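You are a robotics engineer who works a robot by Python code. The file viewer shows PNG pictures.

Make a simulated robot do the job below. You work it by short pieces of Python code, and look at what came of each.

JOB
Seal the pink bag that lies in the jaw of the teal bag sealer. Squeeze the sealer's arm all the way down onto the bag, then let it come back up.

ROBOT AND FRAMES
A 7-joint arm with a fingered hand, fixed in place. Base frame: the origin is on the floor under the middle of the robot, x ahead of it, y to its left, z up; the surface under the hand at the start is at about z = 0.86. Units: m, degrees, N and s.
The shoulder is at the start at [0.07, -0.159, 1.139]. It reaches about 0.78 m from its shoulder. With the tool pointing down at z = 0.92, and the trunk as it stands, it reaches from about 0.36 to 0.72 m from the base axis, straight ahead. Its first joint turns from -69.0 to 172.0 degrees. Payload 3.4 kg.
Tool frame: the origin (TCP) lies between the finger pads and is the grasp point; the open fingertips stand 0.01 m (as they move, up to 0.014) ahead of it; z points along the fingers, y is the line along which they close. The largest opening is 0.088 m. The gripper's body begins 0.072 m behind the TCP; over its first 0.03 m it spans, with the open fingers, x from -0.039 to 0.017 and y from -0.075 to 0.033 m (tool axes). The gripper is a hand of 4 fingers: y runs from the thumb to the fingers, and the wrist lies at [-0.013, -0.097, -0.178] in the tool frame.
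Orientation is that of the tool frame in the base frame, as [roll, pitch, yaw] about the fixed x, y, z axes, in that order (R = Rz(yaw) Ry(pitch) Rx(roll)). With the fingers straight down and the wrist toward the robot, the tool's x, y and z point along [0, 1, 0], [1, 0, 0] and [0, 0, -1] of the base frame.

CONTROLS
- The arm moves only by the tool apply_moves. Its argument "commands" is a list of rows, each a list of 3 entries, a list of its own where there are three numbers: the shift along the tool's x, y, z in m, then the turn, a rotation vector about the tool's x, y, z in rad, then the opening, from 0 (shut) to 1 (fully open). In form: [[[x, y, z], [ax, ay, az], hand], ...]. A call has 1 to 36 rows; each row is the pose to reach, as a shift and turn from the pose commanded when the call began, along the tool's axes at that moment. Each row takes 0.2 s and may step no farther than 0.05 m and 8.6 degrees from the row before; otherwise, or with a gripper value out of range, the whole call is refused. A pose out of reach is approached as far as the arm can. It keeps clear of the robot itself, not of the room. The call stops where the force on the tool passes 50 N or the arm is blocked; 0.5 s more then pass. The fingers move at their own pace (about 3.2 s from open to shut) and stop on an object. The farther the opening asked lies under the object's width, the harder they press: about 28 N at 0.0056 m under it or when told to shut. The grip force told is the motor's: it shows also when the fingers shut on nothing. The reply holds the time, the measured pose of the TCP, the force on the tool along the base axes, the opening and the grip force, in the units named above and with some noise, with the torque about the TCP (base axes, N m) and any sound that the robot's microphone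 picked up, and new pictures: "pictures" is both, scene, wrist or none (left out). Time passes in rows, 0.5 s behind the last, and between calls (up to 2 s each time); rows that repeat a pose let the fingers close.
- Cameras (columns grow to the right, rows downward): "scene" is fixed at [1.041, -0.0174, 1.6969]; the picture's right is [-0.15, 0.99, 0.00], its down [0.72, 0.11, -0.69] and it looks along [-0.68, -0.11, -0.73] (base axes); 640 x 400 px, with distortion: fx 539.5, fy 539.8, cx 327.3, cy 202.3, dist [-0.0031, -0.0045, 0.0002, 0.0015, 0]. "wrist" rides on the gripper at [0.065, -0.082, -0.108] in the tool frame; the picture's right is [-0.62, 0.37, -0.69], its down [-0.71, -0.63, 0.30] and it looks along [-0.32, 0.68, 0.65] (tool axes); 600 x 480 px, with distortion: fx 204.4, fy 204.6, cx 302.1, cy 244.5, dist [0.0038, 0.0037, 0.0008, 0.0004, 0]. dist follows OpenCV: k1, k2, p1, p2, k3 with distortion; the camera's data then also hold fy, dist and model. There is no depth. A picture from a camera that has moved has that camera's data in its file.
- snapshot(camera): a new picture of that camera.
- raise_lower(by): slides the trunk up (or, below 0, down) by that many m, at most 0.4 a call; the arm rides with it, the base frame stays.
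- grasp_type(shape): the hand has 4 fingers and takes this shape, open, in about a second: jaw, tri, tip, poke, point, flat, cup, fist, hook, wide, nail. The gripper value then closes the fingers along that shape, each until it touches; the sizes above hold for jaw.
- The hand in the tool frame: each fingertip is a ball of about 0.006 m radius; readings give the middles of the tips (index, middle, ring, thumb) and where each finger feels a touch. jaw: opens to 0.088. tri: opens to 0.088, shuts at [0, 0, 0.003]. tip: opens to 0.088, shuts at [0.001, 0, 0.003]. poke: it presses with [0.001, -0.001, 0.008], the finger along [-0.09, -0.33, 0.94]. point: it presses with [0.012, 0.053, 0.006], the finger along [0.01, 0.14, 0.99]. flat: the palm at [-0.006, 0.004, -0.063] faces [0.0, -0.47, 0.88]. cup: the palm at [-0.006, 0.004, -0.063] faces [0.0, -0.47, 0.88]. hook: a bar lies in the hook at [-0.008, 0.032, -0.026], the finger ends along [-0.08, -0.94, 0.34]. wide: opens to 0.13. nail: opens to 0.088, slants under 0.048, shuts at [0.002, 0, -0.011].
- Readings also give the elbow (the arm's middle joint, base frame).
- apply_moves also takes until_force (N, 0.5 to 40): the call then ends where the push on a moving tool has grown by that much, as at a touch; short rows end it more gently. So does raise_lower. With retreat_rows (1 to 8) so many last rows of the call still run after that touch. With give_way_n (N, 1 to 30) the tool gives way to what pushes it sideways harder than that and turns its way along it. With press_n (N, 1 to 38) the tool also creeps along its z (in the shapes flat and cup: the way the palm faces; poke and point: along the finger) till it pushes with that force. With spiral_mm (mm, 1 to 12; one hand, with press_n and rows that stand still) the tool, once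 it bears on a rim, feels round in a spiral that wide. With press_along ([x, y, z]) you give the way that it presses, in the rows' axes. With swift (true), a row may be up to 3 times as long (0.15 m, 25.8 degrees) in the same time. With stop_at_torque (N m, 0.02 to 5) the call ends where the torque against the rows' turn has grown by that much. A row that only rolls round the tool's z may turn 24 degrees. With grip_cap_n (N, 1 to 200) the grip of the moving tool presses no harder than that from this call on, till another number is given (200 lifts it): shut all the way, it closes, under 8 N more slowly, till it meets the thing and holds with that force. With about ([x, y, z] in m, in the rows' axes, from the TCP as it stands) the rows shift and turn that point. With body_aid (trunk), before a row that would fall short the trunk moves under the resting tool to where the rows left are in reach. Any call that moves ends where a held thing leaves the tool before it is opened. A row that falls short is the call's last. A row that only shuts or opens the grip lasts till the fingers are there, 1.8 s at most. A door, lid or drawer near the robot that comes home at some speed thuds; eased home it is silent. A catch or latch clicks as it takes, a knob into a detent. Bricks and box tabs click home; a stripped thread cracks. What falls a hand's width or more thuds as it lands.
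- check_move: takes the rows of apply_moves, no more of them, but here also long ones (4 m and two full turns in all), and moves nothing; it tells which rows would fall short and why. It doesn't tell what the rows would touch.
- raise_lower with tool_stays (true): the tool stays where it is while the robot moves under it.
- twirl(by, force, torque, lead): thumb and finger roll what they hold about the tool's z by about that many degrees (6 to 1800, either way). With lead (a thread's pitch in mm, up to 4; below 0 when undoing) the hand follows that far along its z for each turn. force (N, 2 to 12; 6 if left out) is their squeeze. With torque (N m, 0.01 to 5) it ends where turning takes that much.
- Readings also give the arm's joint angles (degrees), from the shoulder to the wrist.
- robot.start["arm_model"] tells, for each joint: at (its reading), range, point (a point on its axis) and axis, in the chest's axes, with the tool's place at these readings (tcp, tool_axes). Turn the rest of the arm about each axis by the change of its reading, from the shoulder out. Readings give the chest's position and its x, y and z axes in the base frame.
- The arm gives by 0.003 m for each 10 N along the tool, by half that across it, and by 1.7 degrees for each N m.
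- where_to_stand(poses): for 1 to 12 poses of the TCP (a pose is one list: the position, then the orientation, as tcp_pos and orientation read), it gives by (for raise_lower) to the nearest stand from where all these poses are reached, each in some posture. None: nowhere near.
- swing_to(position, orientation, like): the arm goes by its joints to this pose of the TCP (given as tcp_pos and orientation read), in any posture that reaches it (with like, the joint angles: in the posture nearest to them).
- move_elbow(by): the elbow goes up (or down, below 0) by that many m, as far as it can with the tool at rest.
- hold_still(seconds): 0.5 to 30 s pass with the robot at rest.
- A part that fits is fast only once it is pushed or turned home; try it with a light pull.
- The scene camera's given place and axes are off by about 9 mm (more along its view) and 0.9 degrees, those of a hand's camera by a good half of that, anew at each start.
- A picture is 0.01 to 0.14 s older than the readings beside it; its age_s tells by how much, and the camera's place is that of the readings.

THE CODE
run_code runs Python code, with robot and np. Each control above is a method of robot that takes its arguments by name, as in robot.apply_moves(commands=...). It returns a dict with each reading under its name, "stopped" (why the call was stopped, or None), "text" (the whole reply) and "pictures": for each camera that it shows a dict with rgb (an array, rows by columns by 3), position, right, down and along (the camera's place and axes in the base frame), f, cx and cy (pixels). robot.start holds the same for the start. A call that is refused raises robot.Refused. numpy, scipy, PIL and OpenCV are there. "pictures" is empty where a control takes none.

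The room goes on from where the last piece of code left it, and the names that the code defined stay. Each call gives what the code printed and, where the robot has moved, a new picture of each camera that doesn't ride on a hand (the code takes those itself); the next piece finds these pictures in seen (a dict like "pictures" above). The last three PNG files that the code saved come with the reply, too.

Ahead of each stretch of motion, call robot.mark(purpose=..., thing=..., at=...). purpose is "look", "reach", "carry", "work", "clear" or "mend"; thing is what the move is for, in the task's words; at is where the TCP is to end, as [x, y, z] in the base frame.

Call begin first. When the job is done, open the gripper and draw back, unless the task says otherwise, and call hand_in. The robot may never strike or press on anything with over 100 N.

Request:
begin()

```text
The code runs in /workdir/runs/start0.
time: 0.0
tcp_pos: [0.4505, -0.3151, 1.3168]
orientation: [179.9, -0.1, 89.9]
wrist_force: [-0.2, 0.4, -0.1]
moment: [-0.01, 0.01, 0.01]
opening: 0.0877
grasp_force: 0.1
shape: jaw
fingertips: [[0.005, 0.0497, 0.0022], [-0.0089, 0.0507, 0.0038], [-0.0225, 0.0505, 0.0002], [-0.0007, -0.0498, 0.0011]]
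joint angles: [167.9, 53.6, 48.6, 76.5, -66.3, -89.4, 14.2]
elbow: [0.1297, -0.3679, 1.3134]
trunk travel left (down, up): [-0.761, 0.079]
chest position: [0.0002, -0.0009, 1.1387]
chest axes: [[1.0, -0.0002, -0.0002], [0.0002, 1.0, 0.0016], [0.0002, -0.0016, 1.0]]
at 0 s; pictures: scene
```

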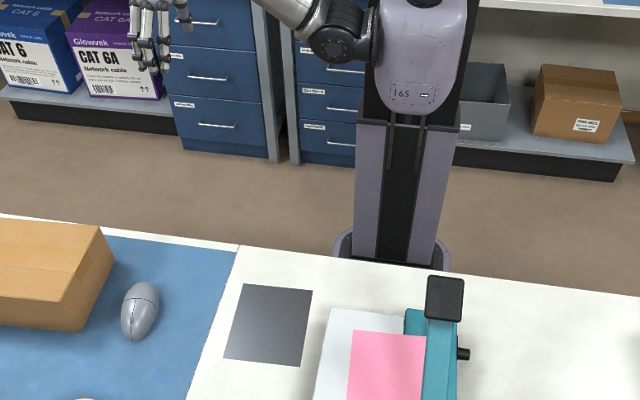

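```python
from PIL import Image
import numpy as np
print(robot.start.keys())
print(robot.start['arm_model'])
s=robot.snapshot(camera='scene'); w=robot.snapshot(camera='wrist')
print(s['text'])
ps=s['pictures']['scene']; pw=w['pictures']['wrist']
for p in (ps,pw): print({k:v for k,v in p.items() if k!='rgb'})
Image.fromarray(ps['rgb']).crop((300,240,520,400)).resize((1100,800),Image.BICUBIC).save('a.png')
Image.fromarray(pw['rgb']).resize((1200,960),Image.BICUBIC).save('w.png')
Image.fromarray(ps['rgb']).resize((1280,800),Image.BICUBIC).save('s.png')
```

```text
dict_keys(['stopped', 'text', 'time', 'tcp_pos', 'orientation', 'wrist_force', 'moment', 'opening', 'grasp_force', 'shape', 'fingertips', 'joint angles', 'elbow', 'trunk travel left (down, up)', 'chest position', 'chest axes', 'pictures', 'arm_model'])
{'at': [167.88, 53.63, 48.63, 76.46, -66.35, -89.39, 14.2], 'range': [[-66.0, 170.0], [-23.0, 147.0], [-147.0, 147.0], [2.0, 144.0], [-164.0, 164.0], [-115.0, 115.0], [-172.0, 172.0]], 'point': [[0.0698, -0.0903, 0.0004], [0.0698, -0.157, 0.0005], [0.0802, -0.2245, 0.0493], [0.1267, -0.3692, 0.176], [0.198, -0.3716, 0.2429], [0.3531, -0.3229, 0.3572], [0.3862, -0.323, 0.3132]], 'axis': [[0.0, -1.0, 0.0016], [0.9778, -0.0003, -0.2098], [0.1244, -0.8043, 0.5811], [-0.6221, 0.393, 0.6772], [0.7806, 0.245, 0.575], [0.1945, -0.9695, 0.149], [0.6023, -0.0019, -0.7983]], 'slides': [False, False, False, False, False, False, False], 'tcp': [0.4501, -0.3107, 0.1794], 'tool_axes': [[0.0014, 1.0, -0.0013], [1.0, -0.0014, 0.0006], [0.0006, -0.0013, -1.0]]}
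taken
{'position': array([ 1.041 , -0.0174,  1.6969]), 'right': array([-0.1547,  0.988 ,  0.    ]), 'down': array([ 0.7182,  0.1125, -0.6867]), 'along': array([-0.6784, -0.1062, -0.727 ]), 'f': 539.5, 'cx': 327.3, 'cy': 202.3, 'fy': 539.8, 'dist': array([-0.0031, -0.0045,  0.0002,  0.0015,  0.    ]), 'model': 'radial', 'age_s': 0.036}
{'position': array([ 0.3675, -0.2513,  1.4257]), 'right': array([ 0.3673, -0.6225,  0.691 ]), 'down': array([-0.6316, -0.7124, -0.3059]), 'along': array([ 0.6827, -0.324 , -0.6549]), 'f': 204.4, 'cx': 302.1, 'cy': 244.5, 'fy': 204.6, 'dist': array([0.0038, 0.0037, 0.0008, 0.0004, 0.    ]), 'model': 'radial', 'age_s': 0.038}
at 0 s; pictures: a.png, w.png, s.png
```

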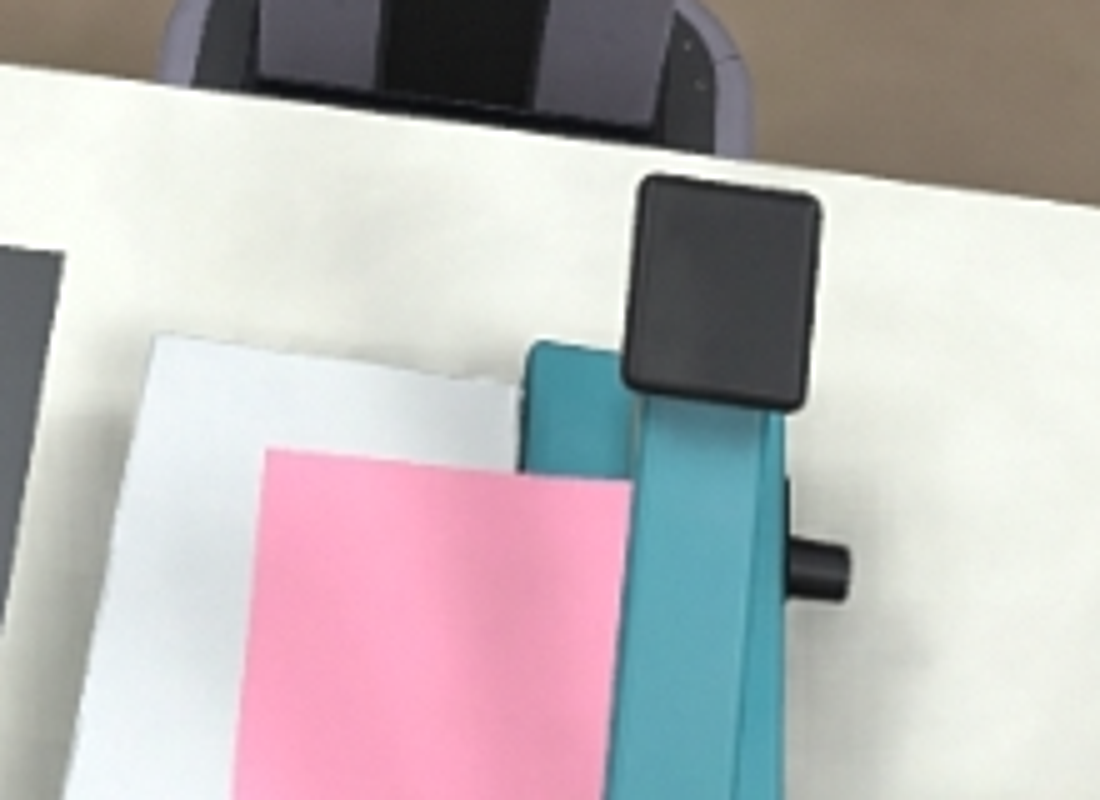

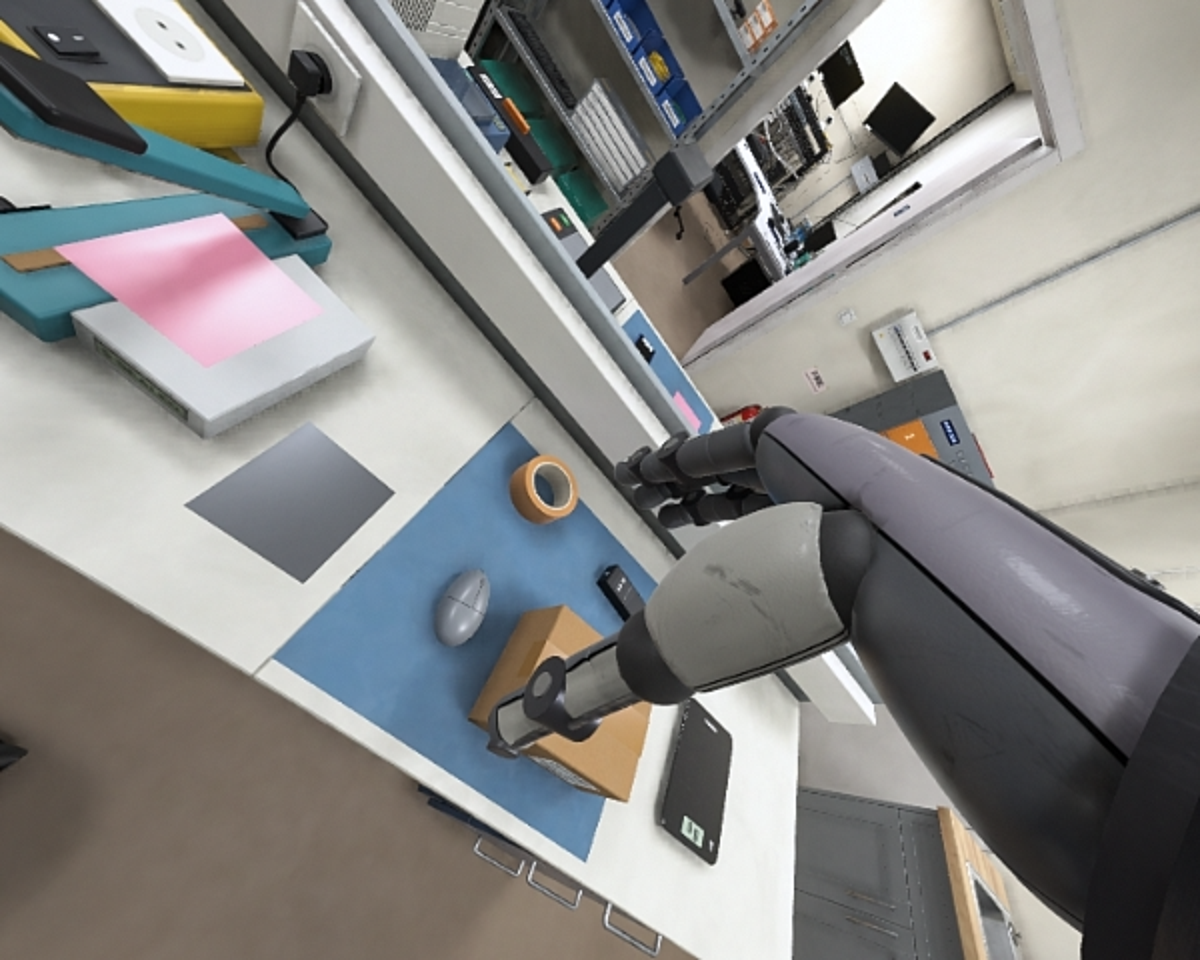

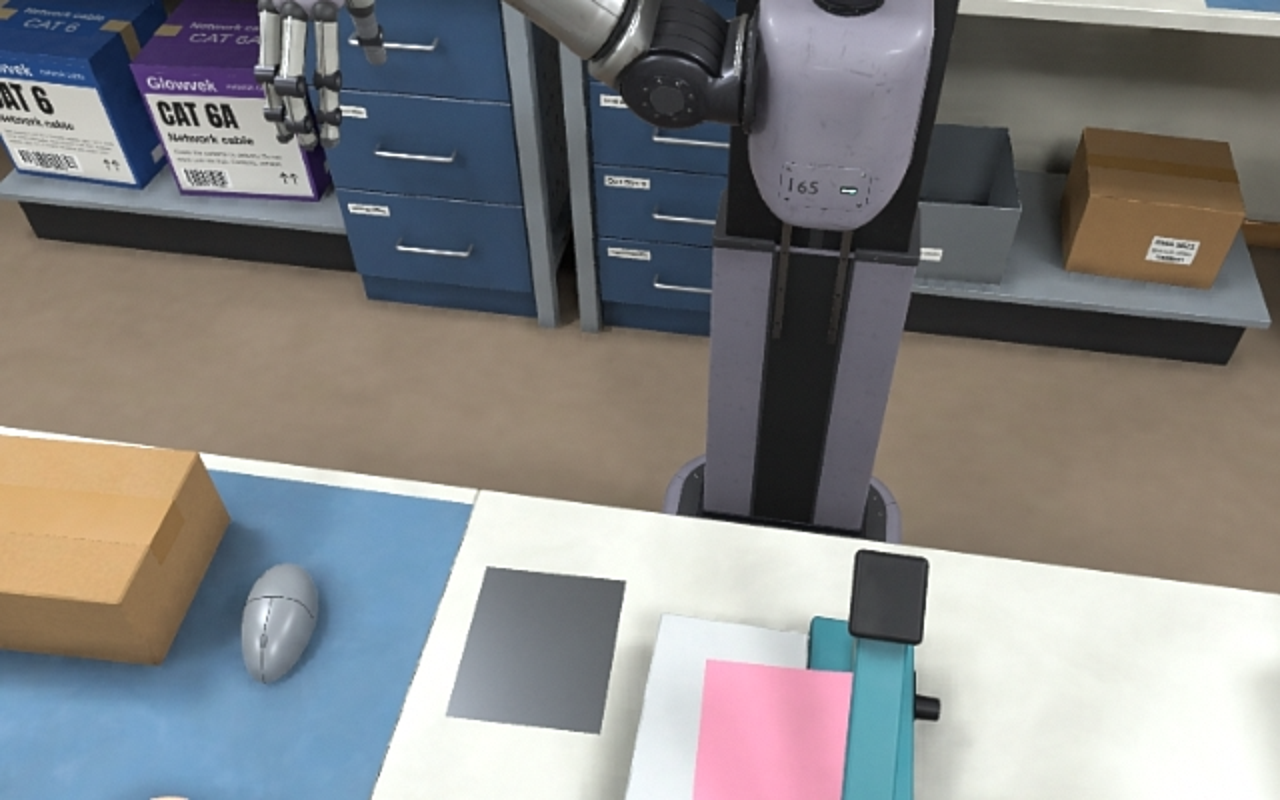

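```python
Image.fromarray(pw['rgb']).crop((0,0,210,230)).resize((1050,1150),Image.BICUBIC).save('w.png')
```

```text
at 0 s; pictures: w.png
```

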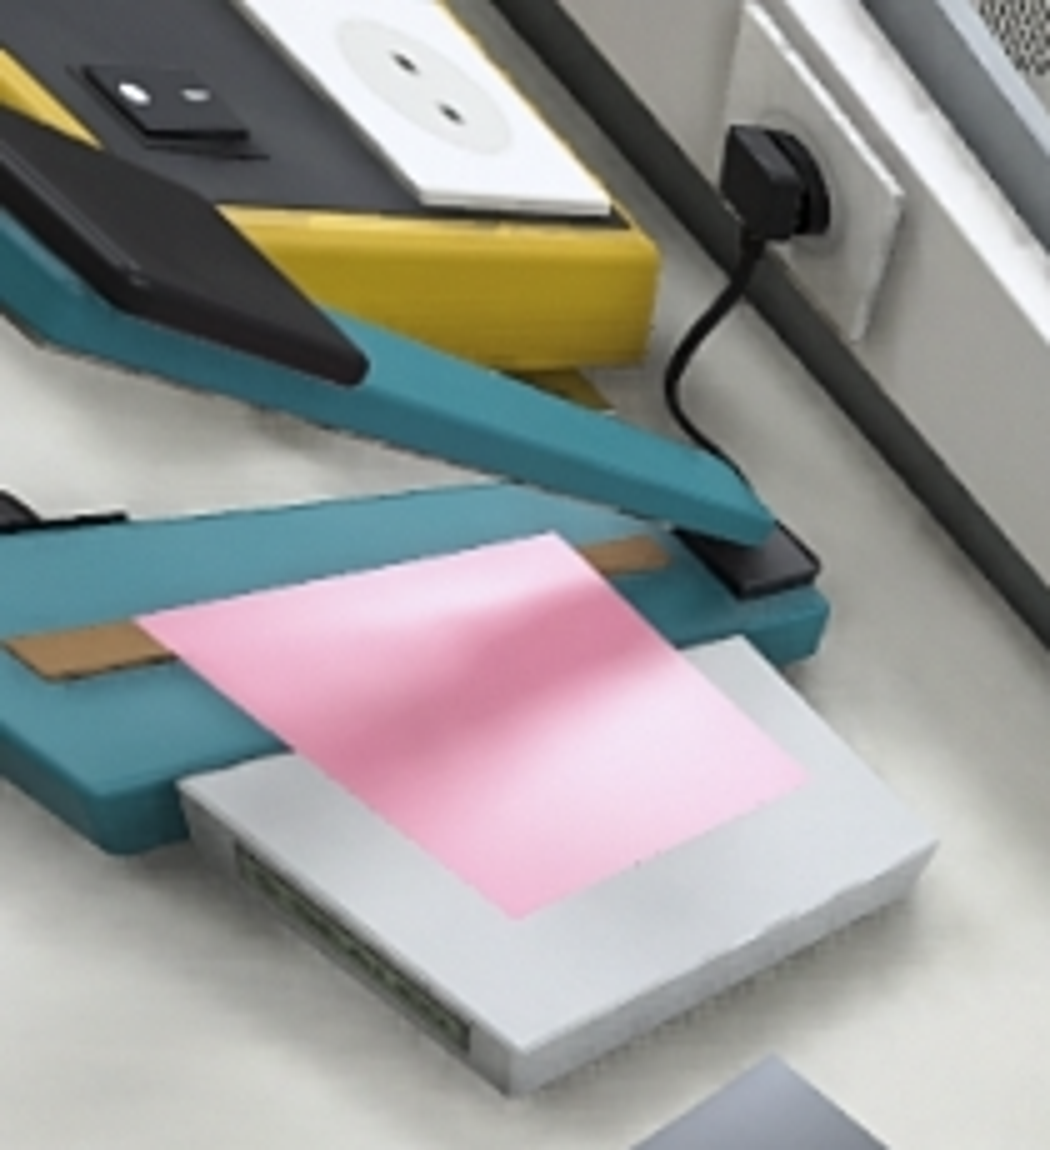

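```python
import cv2
from scipy.spatial.transform import Rotation as Rot
np.set_printoptions(precision=4,suppress=True)
def K(p): return np.array([[p['f'],0,p['cx']],[0,p['fy'],p['cy']],[0,0,1.]])
def ray(p,uv):
    n=cv2.undistortPoints(np.array([[uv]],float),K(p),np.array(p['dist']))[0,0]
    d=n[0]*np.array(p['right'])+n[1]*np.array(p['down'])+np.array(p['along'])
    return np.array(p['position']),d/np.linalg.norm(d)
def tri(*obs):
    A=np.zeros((3,3));b=np.zeros(3);rs=[ray(p,uv) for p,uv in obs]
    for o,d in rs:
        M=np.eye(3)-np.outer(d,d);A+=M;b+=M@o
    X=np.linalg.solve(A,b)
    return X,[round(float(np.linalg.norm(np.cross(X-o,d))),4) for o,d in rs]
def onplane(p,uv,ax,val):
    o,d=ray(p,uv);return o+d*(val-o[ax])/d[ax]
def proj(p,X):
    R=np.array([p['right'],p['down'],p['along']]);c=(np.atleast_2d(X)-p['position'])@R.T
    return cv2.projectPoints(c,np.zeros(3),np.zeros(3),K(p),np.array(p['dist']))[0][:,0]
S=lambda x,y:(300+x/5-.5,240+y/5-.5); W=lambda x,y:(x/5-.5,y/5-.5); H=lambda x,y:(x/2-.5,y/2-.5)
pts={'pad far':(S(625,380),W(365,360)),'pad near':(S(645,177),W(135,280)),'pink':(S(266,449),W(517,919)),'box':(S(157,334),W(520,1050)),'base':(S(533,342),W(100,795)),
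'g1':(H(486,567),H(303,583)),'g2':(H(626,581),H(186,505)),'g3':(H(601,733),H(309,421)),'g4':(H(447,715),H(395,492)),'edge':(H(478,490),H(255,675))}
for k,(a,b) in pts.items(): print(k,*tri((ps,a),(pw,b)))
```

```text
pad far [0.627  0.055  1.0502] [0.002, 0.002]
pad near [0.5771 0.055  1.076 ] [0.0013, 0.0013]
pink [ 0.5831 -0.0464  0.91  ] [0.0006, 0.0006]
box [ 0.5448 -0.0889  0.9088] [0.0, 0.0]
base [0.5259 0.0378 0.9055] [0.0, 0.0]
g1 [ 0.4907 -0.2636  0.8617] [0.0003, 0.0003]
g2 [ 0.4853 -0.133   0.8604] [0.0009, 0.0009]
g3 [ 0.636  -0.1259  0.8607] [0.0008, 0.0008]
g4 [ 0.6412 -0.2562  0.8624] [0.0008, 0.0008]
edge [ 0.4027 -0.2967  0.8615] [0.001, 0.001]
at 0 s; pictures: none, as the robot has not moved
```

```python
# pad top corners in the scene picture
for n,uv,z in [('near R',S(643,174),1.077),('near L',S(822,195),1.077),('far R',S(622,378),1.051),('far L',S(805,400),1.051),('base R',S(530,340),0.906),('base L',S(785,480),0.906),('base L2',S(783,790),0.906)]:
    print(n,onplane(ps,uv,2,z))
for n,uv,z in [('strip near R',W(50,680),0.909),('strip near L',W(2,640),0.909),('strip far R',W(672,566),0.909),('strip far L',W(648,535),0.909),('base far R',W(830,605),0.906),('base near R',W(100,797),0.906),
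 ('pink',W(133,619),0.91),('pink',W(553,532),0.91),('pink',W(811,778),0.91),('hblock',W(742,600),0.906),('hblock',W(820,583),0.906)]:
    print(n,onplane(pw,uv,2,z))
for y in (0.06,0.065,0.07,0.075):
    print(y,[onplane(pw,uv,1,y) for uv in (W(775,520),W(750,545),W(755,530),W(45,340),W(400,440),W(400,395))])
```

```text
near R [0.5779 0.0532 1.077 ]
near L [0.5774 0.1027 1.077 ]
far R [0.6284 0.0524 1.051 ]
far L [0.6276 0.102  1.051 ]
base R [0.5256 0.0366 0.906 ]
base L [0.5661 0.1219 0.906 ]
base L2 [0.6715 0.1205 0.906 ]
strip near R [0.5439 0.0732 0.909 ]
strip near L [0.5445 0.0875 0.909 ]
strip far R [0.7646 0.0724 0.909 ]
strip far L [0.7673 0.088  0.909 ]
base far R [0.8255 0.0398 0.906 ]
base near R [0.5252 0.0369 0.906 ]
pink [0.5767 0.0873 0.91  ]
pink [0.7287 0.0953 0.91  ]
pink [ 0.7337 -0.0371  0.91  ]
hblock [0.7839 0.0523 0.906 ]
hblock [0.831  0.0515 0.906 ]
0.06 [array([0.801 , 0.06  , 0.9468]), array([0.7901, 0.06  , 0.9327]), array([0.7907, 0.06  , 0.9424]), array([0.5592, 0.06  , 1.0544]), array([0.6377, 0.06  , 1.0152]), array([0.6382, 0.06  , 1.0332])]
0.065 [array([0.8079, 0.065 , 0.9391]), array([0.7969, 0.065 , 0.9248]), array([0.7975, 0.065 , 0.9347]), array([0.5623, 0.065 , 1.0485]), array([0.642 , 0.065 , 1.0086]), array([0.6426, 0.065 , 1.0269])]
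0.07 [array([0.8149, 0.07  , 0.9314]), array([0.8037, 0.07  , 0.9168]), array([0.8043, 0.07  , 0.9269]), array([0.5653, 0.07  , 1.0425]), array([0.6464, 0.07  , 1.002 ]), array([0.6469, 0.07  , 1.0206])]
0.075 [array([0.8219, 0.075 , 0.9237]), array([0.8105, 0.075 , 0.9089]), array([0.8111, 0.075 , 0.9191]), array([0.5684, 0.075 , 1.0365]), array([0.6507, 0.075 , 0.9954]), array([0.6513, 0.075 , 1.0143])]
at 0 s; pictures: none, as the robot has not moved
```

```python
st=robot.start
def Rof(r): return Rot.from_euler('xyz',r['orientation'],degrees=True)
P0=np.array(st['tcp_pos']);R0=Rof(st)
def rows(Pc,Rc,poses,g):
    return [[list(map(float,Rc.inv().apply(np.array(p)-Pc))),list(map(float,(Rc.inv()*R).as_rotvec())),g] for p,R in poses]
print(robot.check_move(commands=rows(P0,R0,[((0.59,0.087,1.12),R0),((0.585,0.087,1.05),R0),((0.56,0.087,1.0),R0),((0.545,0.087,0.935),R0)],1.0))['text'])
robot.mark(purpose='reach',thing="the sealer's arm",at=[0.59,0.087,1.10])
r=robot.grasp_type(shape='fist');print(r['text'])
pw2=robot.snapshot(camera='wrist')['pictures']['wrist'];ps2=robot.snapshot(camera='scene')['pictures']['scene']
Image.fromarray(pw2['rgb']).resize((1200,960),Image.BICUBIC).save('w.png')
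Image.fromarray(ps2['rgb']).crop((100,0,240,100)).resize((980,700),Image.BICUBIC).save('a.png')
```

```text
every row is in reach
fingertips at the last pose, as now bent (base frame): [[0.593, 0.093, 0.933], [0.594, 0.079, 0.932], [0.594, 0.065, 0.935], [0.494, 0.088, 0.934]]
time: 1.6
tcp_pos: [0.4505, -0.3151, 1.3169]
orientation: [179.9, -0.2, 89.9]
wrist_force: [0.4, 0.6, 0.8]
moment: [0.0, 0.02, -0.03]
opening: 0.0
grasp_force: 0.0
shape: fist
fingertips: [[0.0047, -0.0051, -0.0448], [-0.0082, -0.0071, -0.043], [-0.0209, -0.0089, -0.0487], [0.0173, 0.0183, -0.0168]]
joint angles: [167.9, 53.6, 48.6, 76.4, -66.3, -89.4, 14.2]
elbow: [0.1297, -0.3679, 1.3134]
trunk travel left (down, up): [-0.761, 0.079]
chest position: [0.0002, -0.0009, 1.1387]
chest axes: [[1.0, 0.0, -0.0001], [0.0, 1.0, 0.0016], [0.0001, -0.0016, 1.0]]
at 2 s; pictures: scene, w.png, a.png
```

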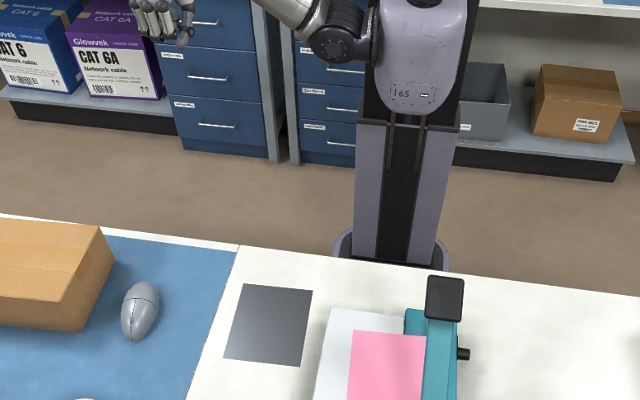

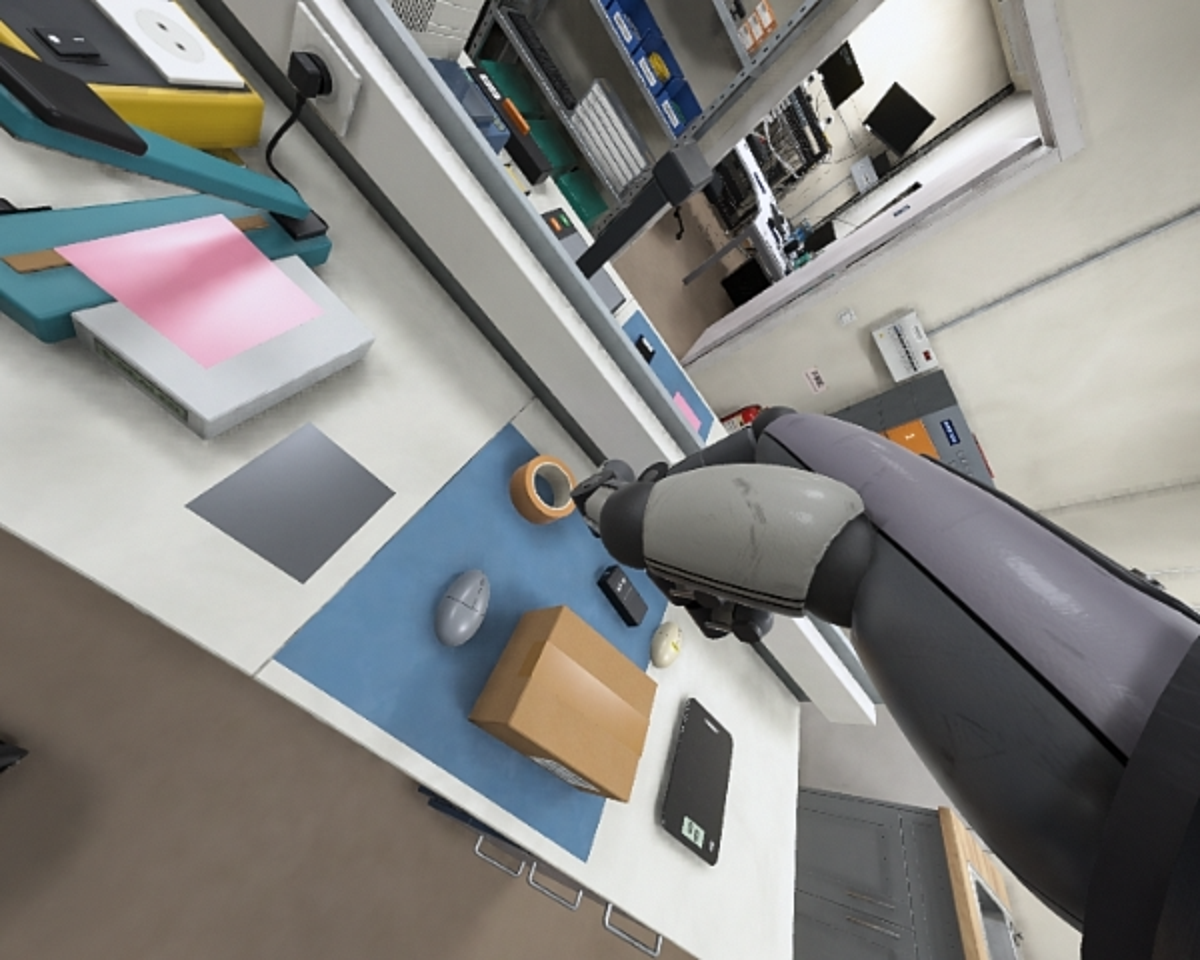

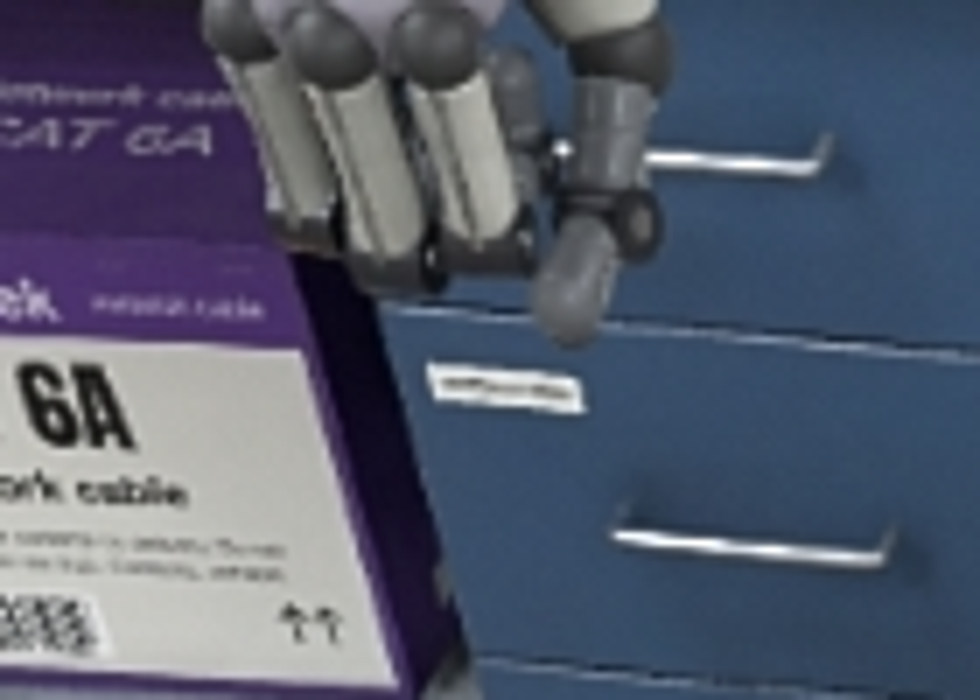

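```python
A=lambda x,y:np.array((100+x/7-.5,y/7-.5))
Pc=np.array(r['tcp_pos']);Rc=Rof(r)
th=Pc+Rc.apply(r['fingertips'][3]);off=proj(ps2,th)[0]-A(568,305);print(off)
for n,uv,x in [('iPIP',A(485,245),0.005),('mPIP',A(393,262),-0.0085),('rPIP',A(305,222),-0.022),('iMCP',A(437,45),0.005),('mMCP',A(330,45),-0.009),('thIP',A(605,220),0.017)]:
    print(n,Rc.inv().apply(onplane(ps2,uv+off,1,Pc[1]+x)-Pc))
print('thumb IP',Rc.inv().apply(tri((ps2,A(605,220)+off),(pw2,H(598,500)))[0]-Pc))
print((proj(pw2,th)+.5)*2)
```

```text
[-2.1954  6.5817]
iPIP [ 0.0051  0.0205 -0.029 ]
mPIP [-0.0083  0.0297 -0.0297]
rPIP [-0.0218  0.0318 -0.0376]
iMCP [ 0.0053  0.0207 -0.067 ]
mMCP [-0.0087  0.0311 -0.0712]
thIP [ 0.0171 -0.0045 -0.0209]
thumb IP [ 0.0209  0.0012 -0.0237]
[[612.5912 482.7451]]
at 2 s; pictures: none, as the robot has not moved
```

```python
print('yellow foot',onplane(pw,W(612,410),2,0.861))
Rdown=Rot.from_matrix(np.array([[0,1,0],[1,0,0],[0,0,-1.]]).T)
Ry=lambda a:Rot.from_euler('y',a,degrees=True); Rx=lambda a:Rot.from_euler('x',a,degrees=True)
Rend=Ry(-15)*Rx(25)*Rdown
print('press dir in tool',Rend.inv().apply([0,0,-1]))
C=np.array([-0.014,0.028,-0.024])
hinge=np.array([0.80,0.078,0.93]);pad=np.array([0.603,0.078,1.064]);A0=27.5
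def pose(a,lift=0):  # a: degrees closed
    R=Ry(A0-a)*Rend
    c=hinge+Ry(-a).apply(pad-hinge)+lift*Ry(A0-a).apply([0,0,1])
    return c-R.apply(C),R
pl=[pose(0,0.035),pose(0),pose(10),pose(20),pose(27.5),pose(31)]
for p,R in pl: print(p,R.as_euler('xyz',degrees=True),'wrist',p+R.apply([-0.013,-0.097,-0.178]),'cam',p+R.apply([0.065,-0.082,-0.108]))
print(robot.check_move(commands=rows(Pc,Rc,pl,1.0))['text'])
```

```text
yellow foot [0.8456 0.183  0.861 ]
press dir in tool [-0.4082 -0.2588  0.8754]
[0.5884 0.1008 1.0856] [-166.2546  -24.3683   84.2368] wrist [0.5274 0.0138 1.2588] cam [0.5355 0.1141 1.2258]
[0.5722 0.1008 1.0546] [-166.2546  -24.3683   84.2368] wrist [0.5113 0.0138 1.2277] cam [0.5193 0.1141 1.1947]
[0.5541 0.1008 1.0132] [-177.2419  -24.9746   88.8348] wrist [0.4639 0.0138 1.1731] cam [0.4776 0.1141 1.142 ]
[0.5434 0.1008 0.9692] [171.7349 -24.7716  93.483 ] wrist [0.4268 0.0138 1.111 ] cam [0.4457 0.1141 1.0828]
[0.5404 0.1008 0.9354] [163.5297 -24.0929  96.8817] wrist [0.4064 0.0138 1.0608] cam [0.4288 0.1141 1.0352]
[0.5406 0.1008 0.9195] [159.7366 -23.6269  98.4165] wrist [0.3992 0.0138 1.0365] cam [0.4231 0.1141 1.0124]
every row is in reach
fingertips at the last pose, as now bent (base frame): [[0.521, 0.087, 0.958], [0.522, 0.076, 0.95], [0.52, 0.062, 0.95], [0.55, 0.111, 0.945]]
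at 2 s; pictures: scene
```

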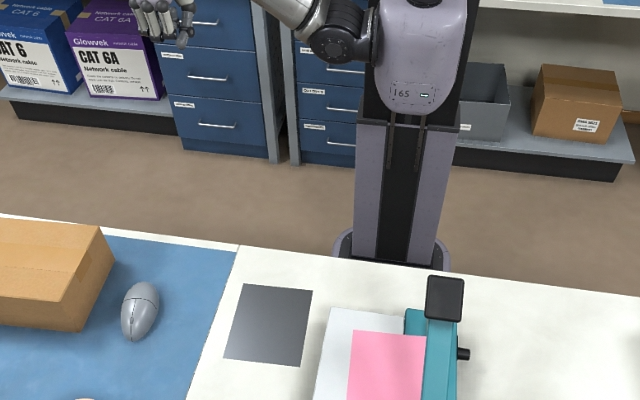

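```python
from scipy.spatial.transform import Slerp
C=np.array([-0.012,0.020,-0.024])
def pose(a,lift=0):
    R=Ry(15-10*min(a,A0)/A0)*Rx(25)*Rdown
    c=hinge+Ry(-a).apply(pad-hinge)+lift*Ry(A0-a).apply([0,0,1])
    return c-R.apply(C),R
pl=[pose(0,0.03),pose(0),pose(10),pose(20),pose(27.5),pose(31)]
ck=robot.check_move(commands=rows(Pc,Rc,pl,1.0))['text'];print(ck)
P1,R1=pl[0];ctrl=P1+np.array([0.0,-0.04,0.15])
sl=Slerp([0,1],Rot.concatenate([Rc,R1]))
tt=np.linspace(0,1,400);B=((1-tt)**2)[:,None]*Pc+(2*tt*(1-tt))[:,None]*ctrl+(tt**2)[:,None]*P1
L=np.r_[0,np.cumsum(np.linalg.norm(np.diff(B,axis=0),axis=1))];N=18
path=[]
for i in range(1,N+1):
    u=i/N;s_=3*u*u-2*u**3
    path.append((np.array([np.interp(s_*L[-1],L,B[:,k]) for k in range(3)]),sl(s_)))
cmd=rows(Pc,Rc,path,1.0);ck2=robot.check_move(commands=cmd)['text'];print(L[-1],ck2)
if ck.startswith('every') and ck2.startswith('every'):
    robot.mark(purpose='reach',thing="the sealer's arm",at=list(map(float,P1)))
    r=robot.apply_moves(commands=cmd,pictures='both');print(r['text'])
    Pc,Rc=P1,R1
    ps3,pw3=r['pictures']['scene'],r['pictures']['wrist']
    Image.fromarray(pw3['rgb']).resize((1200,960),Image.BICUBIC).save('w.png')
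    Image.fromarray(ps3['rgb']).crop((340,180,540,400)).resize((1000,1100),Image.BICUBIC).save('a.png')
```

```text
every row is in reach
fingertips at the last pose, as now bent (base frame): [[0.539, 0.085, 0.971], [0.536, 0.074, 0.964], [0.534, 0.06, 0.964], [0.56, 0.109, 0.948]]
0.5186399067325541 every row is in reach
fingertips at the last pose, as now bent (base frame): [[0.599, 0.086, 1.121], [0.595, 0.075, 1.115], [0.593, 0.06, 1.115], [0.616, 0.11, 1.095]]
time: 6.6
tcp_pos: [0.5931, 0.0987, 1.0768]
orientation: [-163.3, -24.0, 83.0]
wrist_force: [0.0, 0.6, 0.1]
moment: [0.0, 0.01, -0.02]
opening: 0.0
grasp_force: 0.1
shape: fist
fingertips: [[0.005, -0.0043, -0.0481], [-0.0082, -0.0062, -0.048], [-0.0213, -0.0089, -0.0532], [0.0173, 0.0141, -0.0172]]
joint angles: [119.8, 9.8, 61.9, 65.2, -57.4, -53.5, 58.7]
elbow: [0.3205, -0.1809, 1.2701]
joints allow a turn about the tool's z of: [40.0, -80.0]
trunk travel left (down, up): [-0.761, 0.079]
chest position: [0.0008, -0.0006, 1.1376]
chest axes: [[1.0, 0.0, -0.0009], [0.0, 1.0, 0.0006], [0.0009, -0.0006, 1.0]]
at 7 s; pictures: scene, w.png, a.png
```

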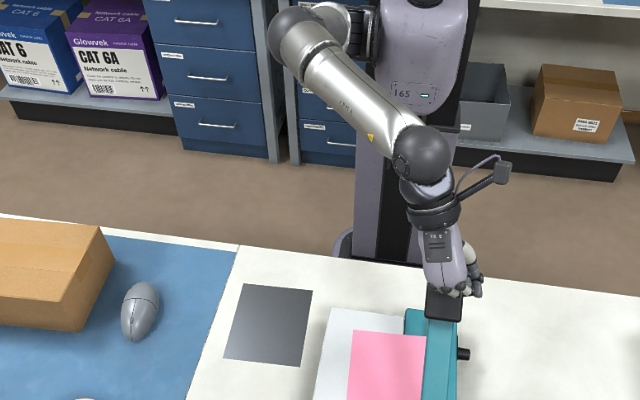

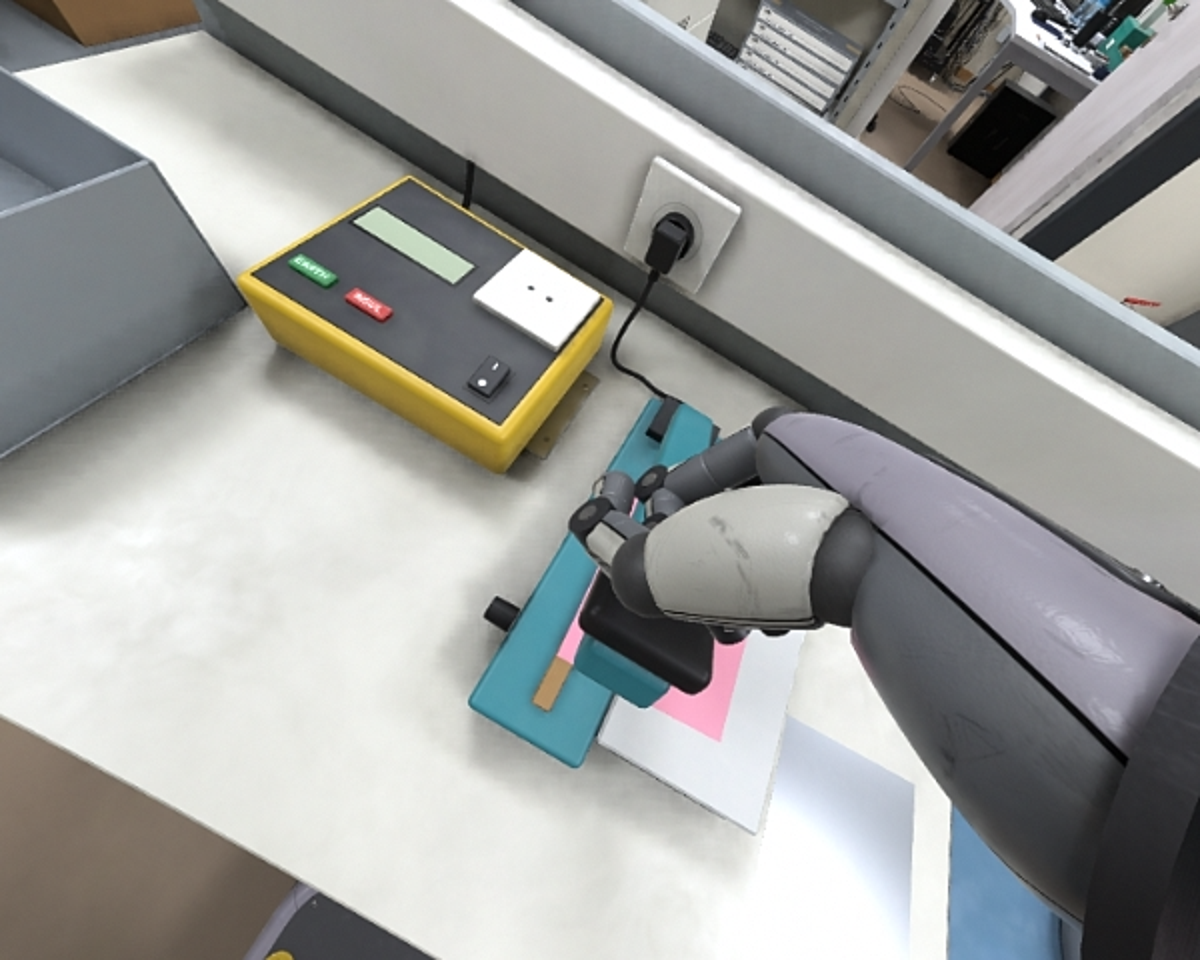

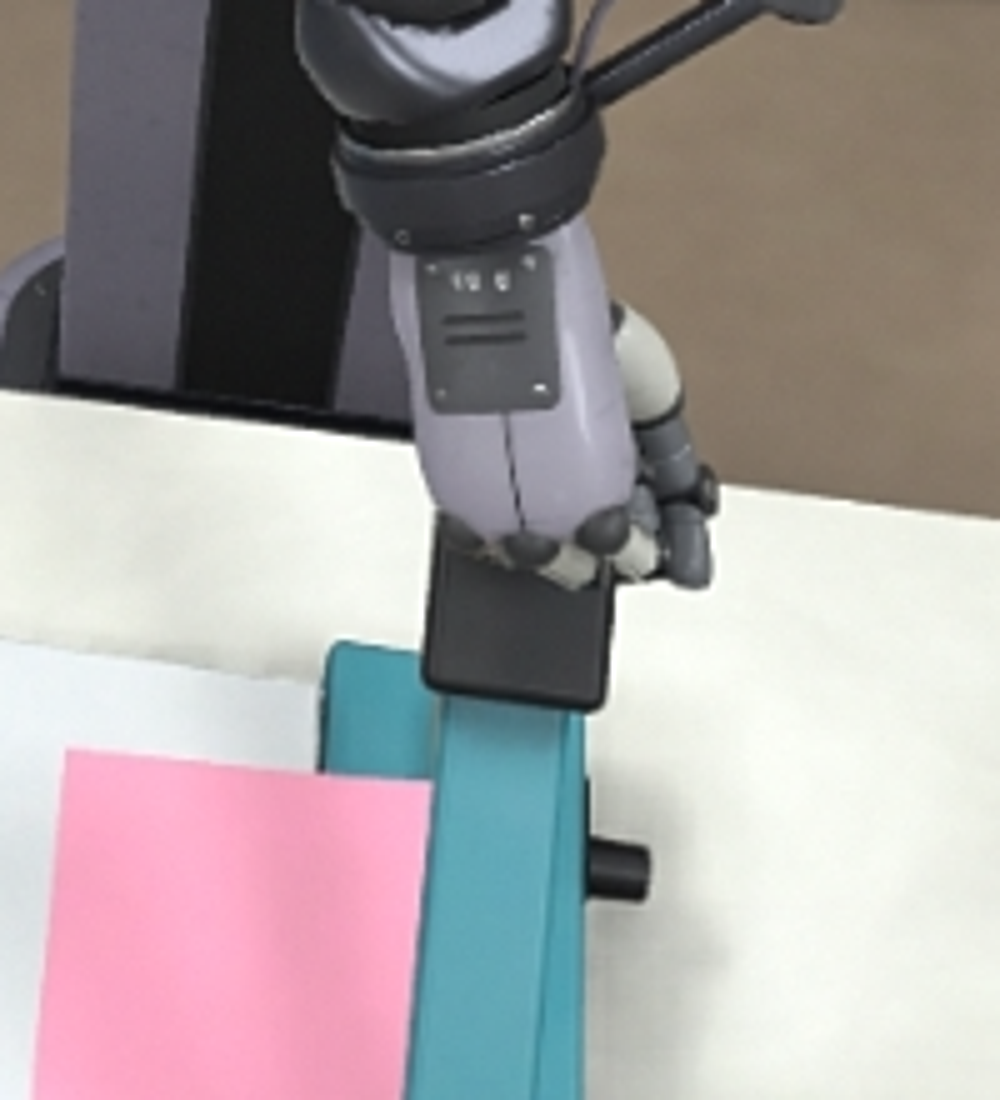

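```python
Image.fromarray(pw3['rgb']).crop((220,180,400,400)).resize((900,1100),Image.BICUBIC).save('w.png')
print('base near R',tri((pw,W(100,797)),(pw3,H(578,768))))
print('box',tri((pw,W(520,1050)),(pw3,H(755,832))))
print('pink',tri((pw,W(517,919)),(pw3,H(721,741))))
print('pink2',tri((pw,W(133,619)),(pw3,H(557,655))))
print('strip R',tri((pw,W(50,680)),(pw3,H(549,711))))
print('pad near R',tri((pw,W(135,280)),(pw3,H(708,682))))
print('pad near R',tri((ps,S(643,174)),(pw3,H(708,682))))
print('pad near L',tri((ps,S(822,195)),(pw3,H(578,615))))
for X in ([0.5779,0.0532,1.077],[0.5774,0.1027,1.077],[0.6276,0.102,1.051],hinge): print((proj(pw3,np.array(X))+.5)*2)
th=np.array(r['tcp_pos'])+Rof(r).apply(r['fingertips'][3]);print((proj(ps3,th)[0]+.5-[340,180])*5)
```

```text
base near R (array([0.5241, 0.0298, 0.9172]), [0.0024, 0.0024])
box (array([ 0.544 , -0.0934,  0.9206]), [0.0032, 0.0032])
pink (array([ 0.5806, -0.0518,  0.9236]), [0.0032, 0.0032])
pink2 (array([0.5736, 0.0767, 0.9249]), [0.003, 0.003])
strip R (array([0.5424, 0.0639, 0.9219]), [0.0032, 0.0032])
pad near R (array([0.574 , 0.0474, 1.0865]), [0.0031, 0.0031])
pad near R (array([0.5797, 0.049 , 1.0836]), [0.0044, 0.0044])
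pad near L (array([0.5769, 0.0981, 1.0785]), [0.0046, 0.0046])
[[678.7281 668.8462]]
[[557.766  597.4668]]
[[605.3941 511.4764]]
[[678.6461 423.5284]]
[654.1128 565.9623]
at 7 s; pictures: w.png
```

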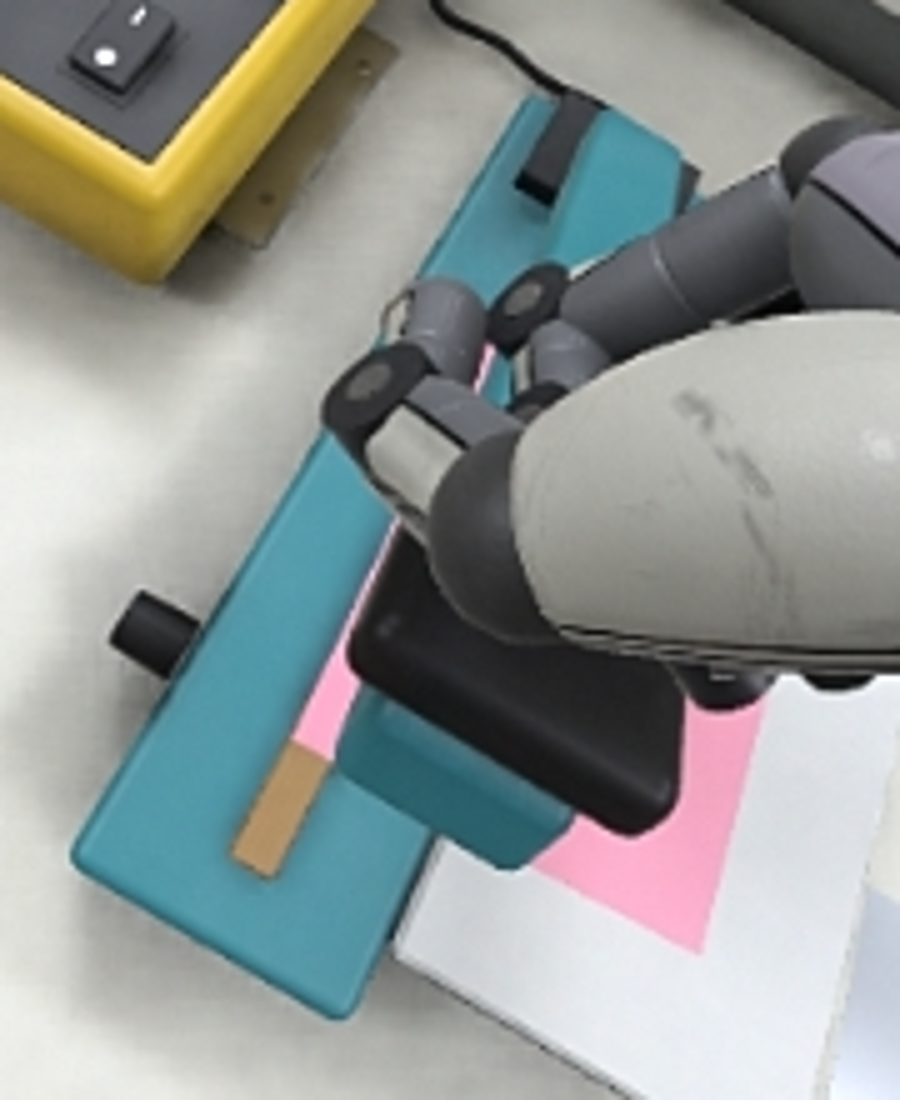

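```python
from scipy.optimize import least_squares
V=lambda x,y:(220+x/5-.5,180+y/5-.5); S3=lambda x,y:(340+x/5-.5,180+y/5-.5)
def adj(p,e):
    M=np.array([p['right'],p['down'],p['along']]).T
    q=dict(p);q['position']=p['position']+M@e[:3];M=M@Rot.from_rotvec(e[3:]).as_matrix()
    q['right'],q['down'],q['along']=M.T;return q
obs={k:[('s',ps,a),('w',pw,b)] for k,(a,b) in pts.items()}
obs['base'].append(('w',pw3,V(345,1018)));obs['box'].append(('w',pw3,H(755,832)));obs['pink'].append(('w',pw3,V(702,953)))
obs['pad near'].append(('w',pw3,V(668,805)));obs['g3'].append(('w',pw3,H(787,714)));obs['g4'].append(('w',pw3,H(914,785)))
obs['g3'].pop()
obs['padL']=[('s',ps,S(819,198)),('w',pw3,V(365,630))]
obs['pink2']=[('w',pw,W(133,619)),('w',pw3,V(290,740))]
obs['stripR']=[('w',pw,W(50,680)),('w',pw3,V(274,880))]
th2=np.array([0.4505,-0.3151,1.3169])+R0.apply([0.0173,0.0183,-0.0168])
anch=[('s',ps2,A(568,305),th2),('s',ps3,S3(688,566),th),('w',pw3,V(447,318),th)]
for f,uv in zip(st['fingertips'],[H(329,138),H(308,141),H(284,134),H(375,55)]): anch.append(('s',ps,uv,P0+R0.apply(f)))
keys=list(obs);X0=np.array([tri(*[(p,uv) for _,p,uv in obs[k]])[0] for k in keys])
def res(x):
    e={'s':x[:6],'w':x[6:12]};X=x[12:].reshape(-1,3);o=[x[:3]/0.007,x[3:6]/0.011,x[6:9]/0.004,x[9:12]/0.006]
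    for k,Xk in zip(keys,X):
        for c,p,uv in obs[k]: o.append((proj(adj(p,e[c]),Xk)[0]-uv)/(2 if 'pad' in k else 0.8))
    for c,p,uv,Xk in anch:o.append((proj(adj(p,e[c]),Xk)[0]-uv)/1.2)
    return np.concatenate(o)
so=least_squares(res,np.r_[np.zeros(12),X0.ravel()],x_scale=0.01)
print(so.cost,so.x[:12]);es,ew=so.x[:6],so.x[6:12]
XX=dict(zip(keys,so.x[12:].reshape(-1,3)))
for k in keys:print(k,XX[k])
yc=(XX['pad near'][1]+XX['padL'][1])/2
print([onplane(adj(pw,ew),uv,1,yc-0.018) for uv in (W(775,520),W(750,545),W(755,530),W(45,340),W(400,440),W(400,395))])
```

```text
9.163530172762854 [-0.0017  0.0025  0.0153 -0.0013 -0.0041 -0.0053 -0.0042  0.0021  0.0089
 -0.0005  0.0019  0.003 ]
pad far [0.6265 0.0483 1.0486]
pad near [0.5778 0.0478 1.0748]
pink [ 0.584  -0.052   0.9112]
box [ 0.5468 -0.0935  0.9093]
base [0.5275 0.0307 0.9061]
g1 [ 0.4932 -0.2655  0.8607]
g2 [ 0.4882 -0.1369  0.8612]
g3 [ 0.6362 -0.1297  0.861 ]
g4 [ 0.6415 -0.2582  0.8617]
edge [ 0.4066 -0.2983  0.8605]
padL [0.5775 0.0946 1.0735]
pink2 [0.5768 0.0776 0.9127]
stripR [0.5454 0.0644 0.9114]
[array([0.8002, 0.0532, 0.9449]), array([0.7895, 0.0532, 0.9311]), array([0.79  , 0.0532, 0.9407]), array([0.5611, 0.0532, 1.0514]), array([0.6386, 0.0532, 1.0126]), array([0.6391, 0.0532, 1.0304])]
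at 7 s; pictures: none, as the robot has not moved
```

```python
hinge=np.array([0.80,0.0715,0.93]);pad=np.array([0.602,0.0715,1.062])
path=[pose(0,l) for l in (0.022,0.013,0.006,0.0)]+[pose(a) for a in (1.5,4,7,10,13,16,19,21,22)]
robot.mark(purpose='work',thing="the sealer's arm",at=list(map(float,pose(A0)[0])))
r=robot.apply_moves(commands=rows(Pc,Rc,path,1.0),pictures='both');print(r['text'])
Pc,Rc=path[-1];print(Pc)
def show(r):
    Image.fromarray(r['pictures']['wrist']['rgb']).crop((150,130,450,430)).resize((1050,1050),Image.BICUBIC).save('w.png')
    Image.fromarray(r['pictures']['scene']['rgb']).crop((330,220,530,400)).resize((1000,900),Image.BICUBIC).save('a.png')
show(r)
```

```text
time: 9.9
tcp_pos: [0.5439, 0.0932, 0.9636]
orientation: [-172.2, -24.7, 86.9]
wrist_force: [0.2, 0.2, 3.9]
moment: [-0.08, -0.02, 0.02]
opening: 0.0
grasp_force: 0.0
shape: fist
fingertips: [[0.005, -0.0043, -0.0481], [-0.0082, -0.0062, -0.048], [-0.0213, -0.0089, -0.0532], [0.0173, 0.0141, -0.0172]]
touch: [-, -, [-0.0278, 0.014, -0.0248], -]
joint angles: [126.3, 9.3, 41.8, 94.8, -84.7, -22.7, 94.8]
elbow: [0.3065, -0.1855, 1.2851]
joints allow a turn about the tool's z of: [100.0, -20.0]
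trunk travel left (down, up): [-0.761, 0.079]
chest position: [0.0, -0.0001, 1.1379]
chest axes: [[1.0, 0.0, -0.0004], [0.0, 1.0, 0.0006], [0.0004, -0.0006, 1.0]]
[0.5451 0.0925 0.9641]
at 10 s; pictures: scene, w.png, a.png
```

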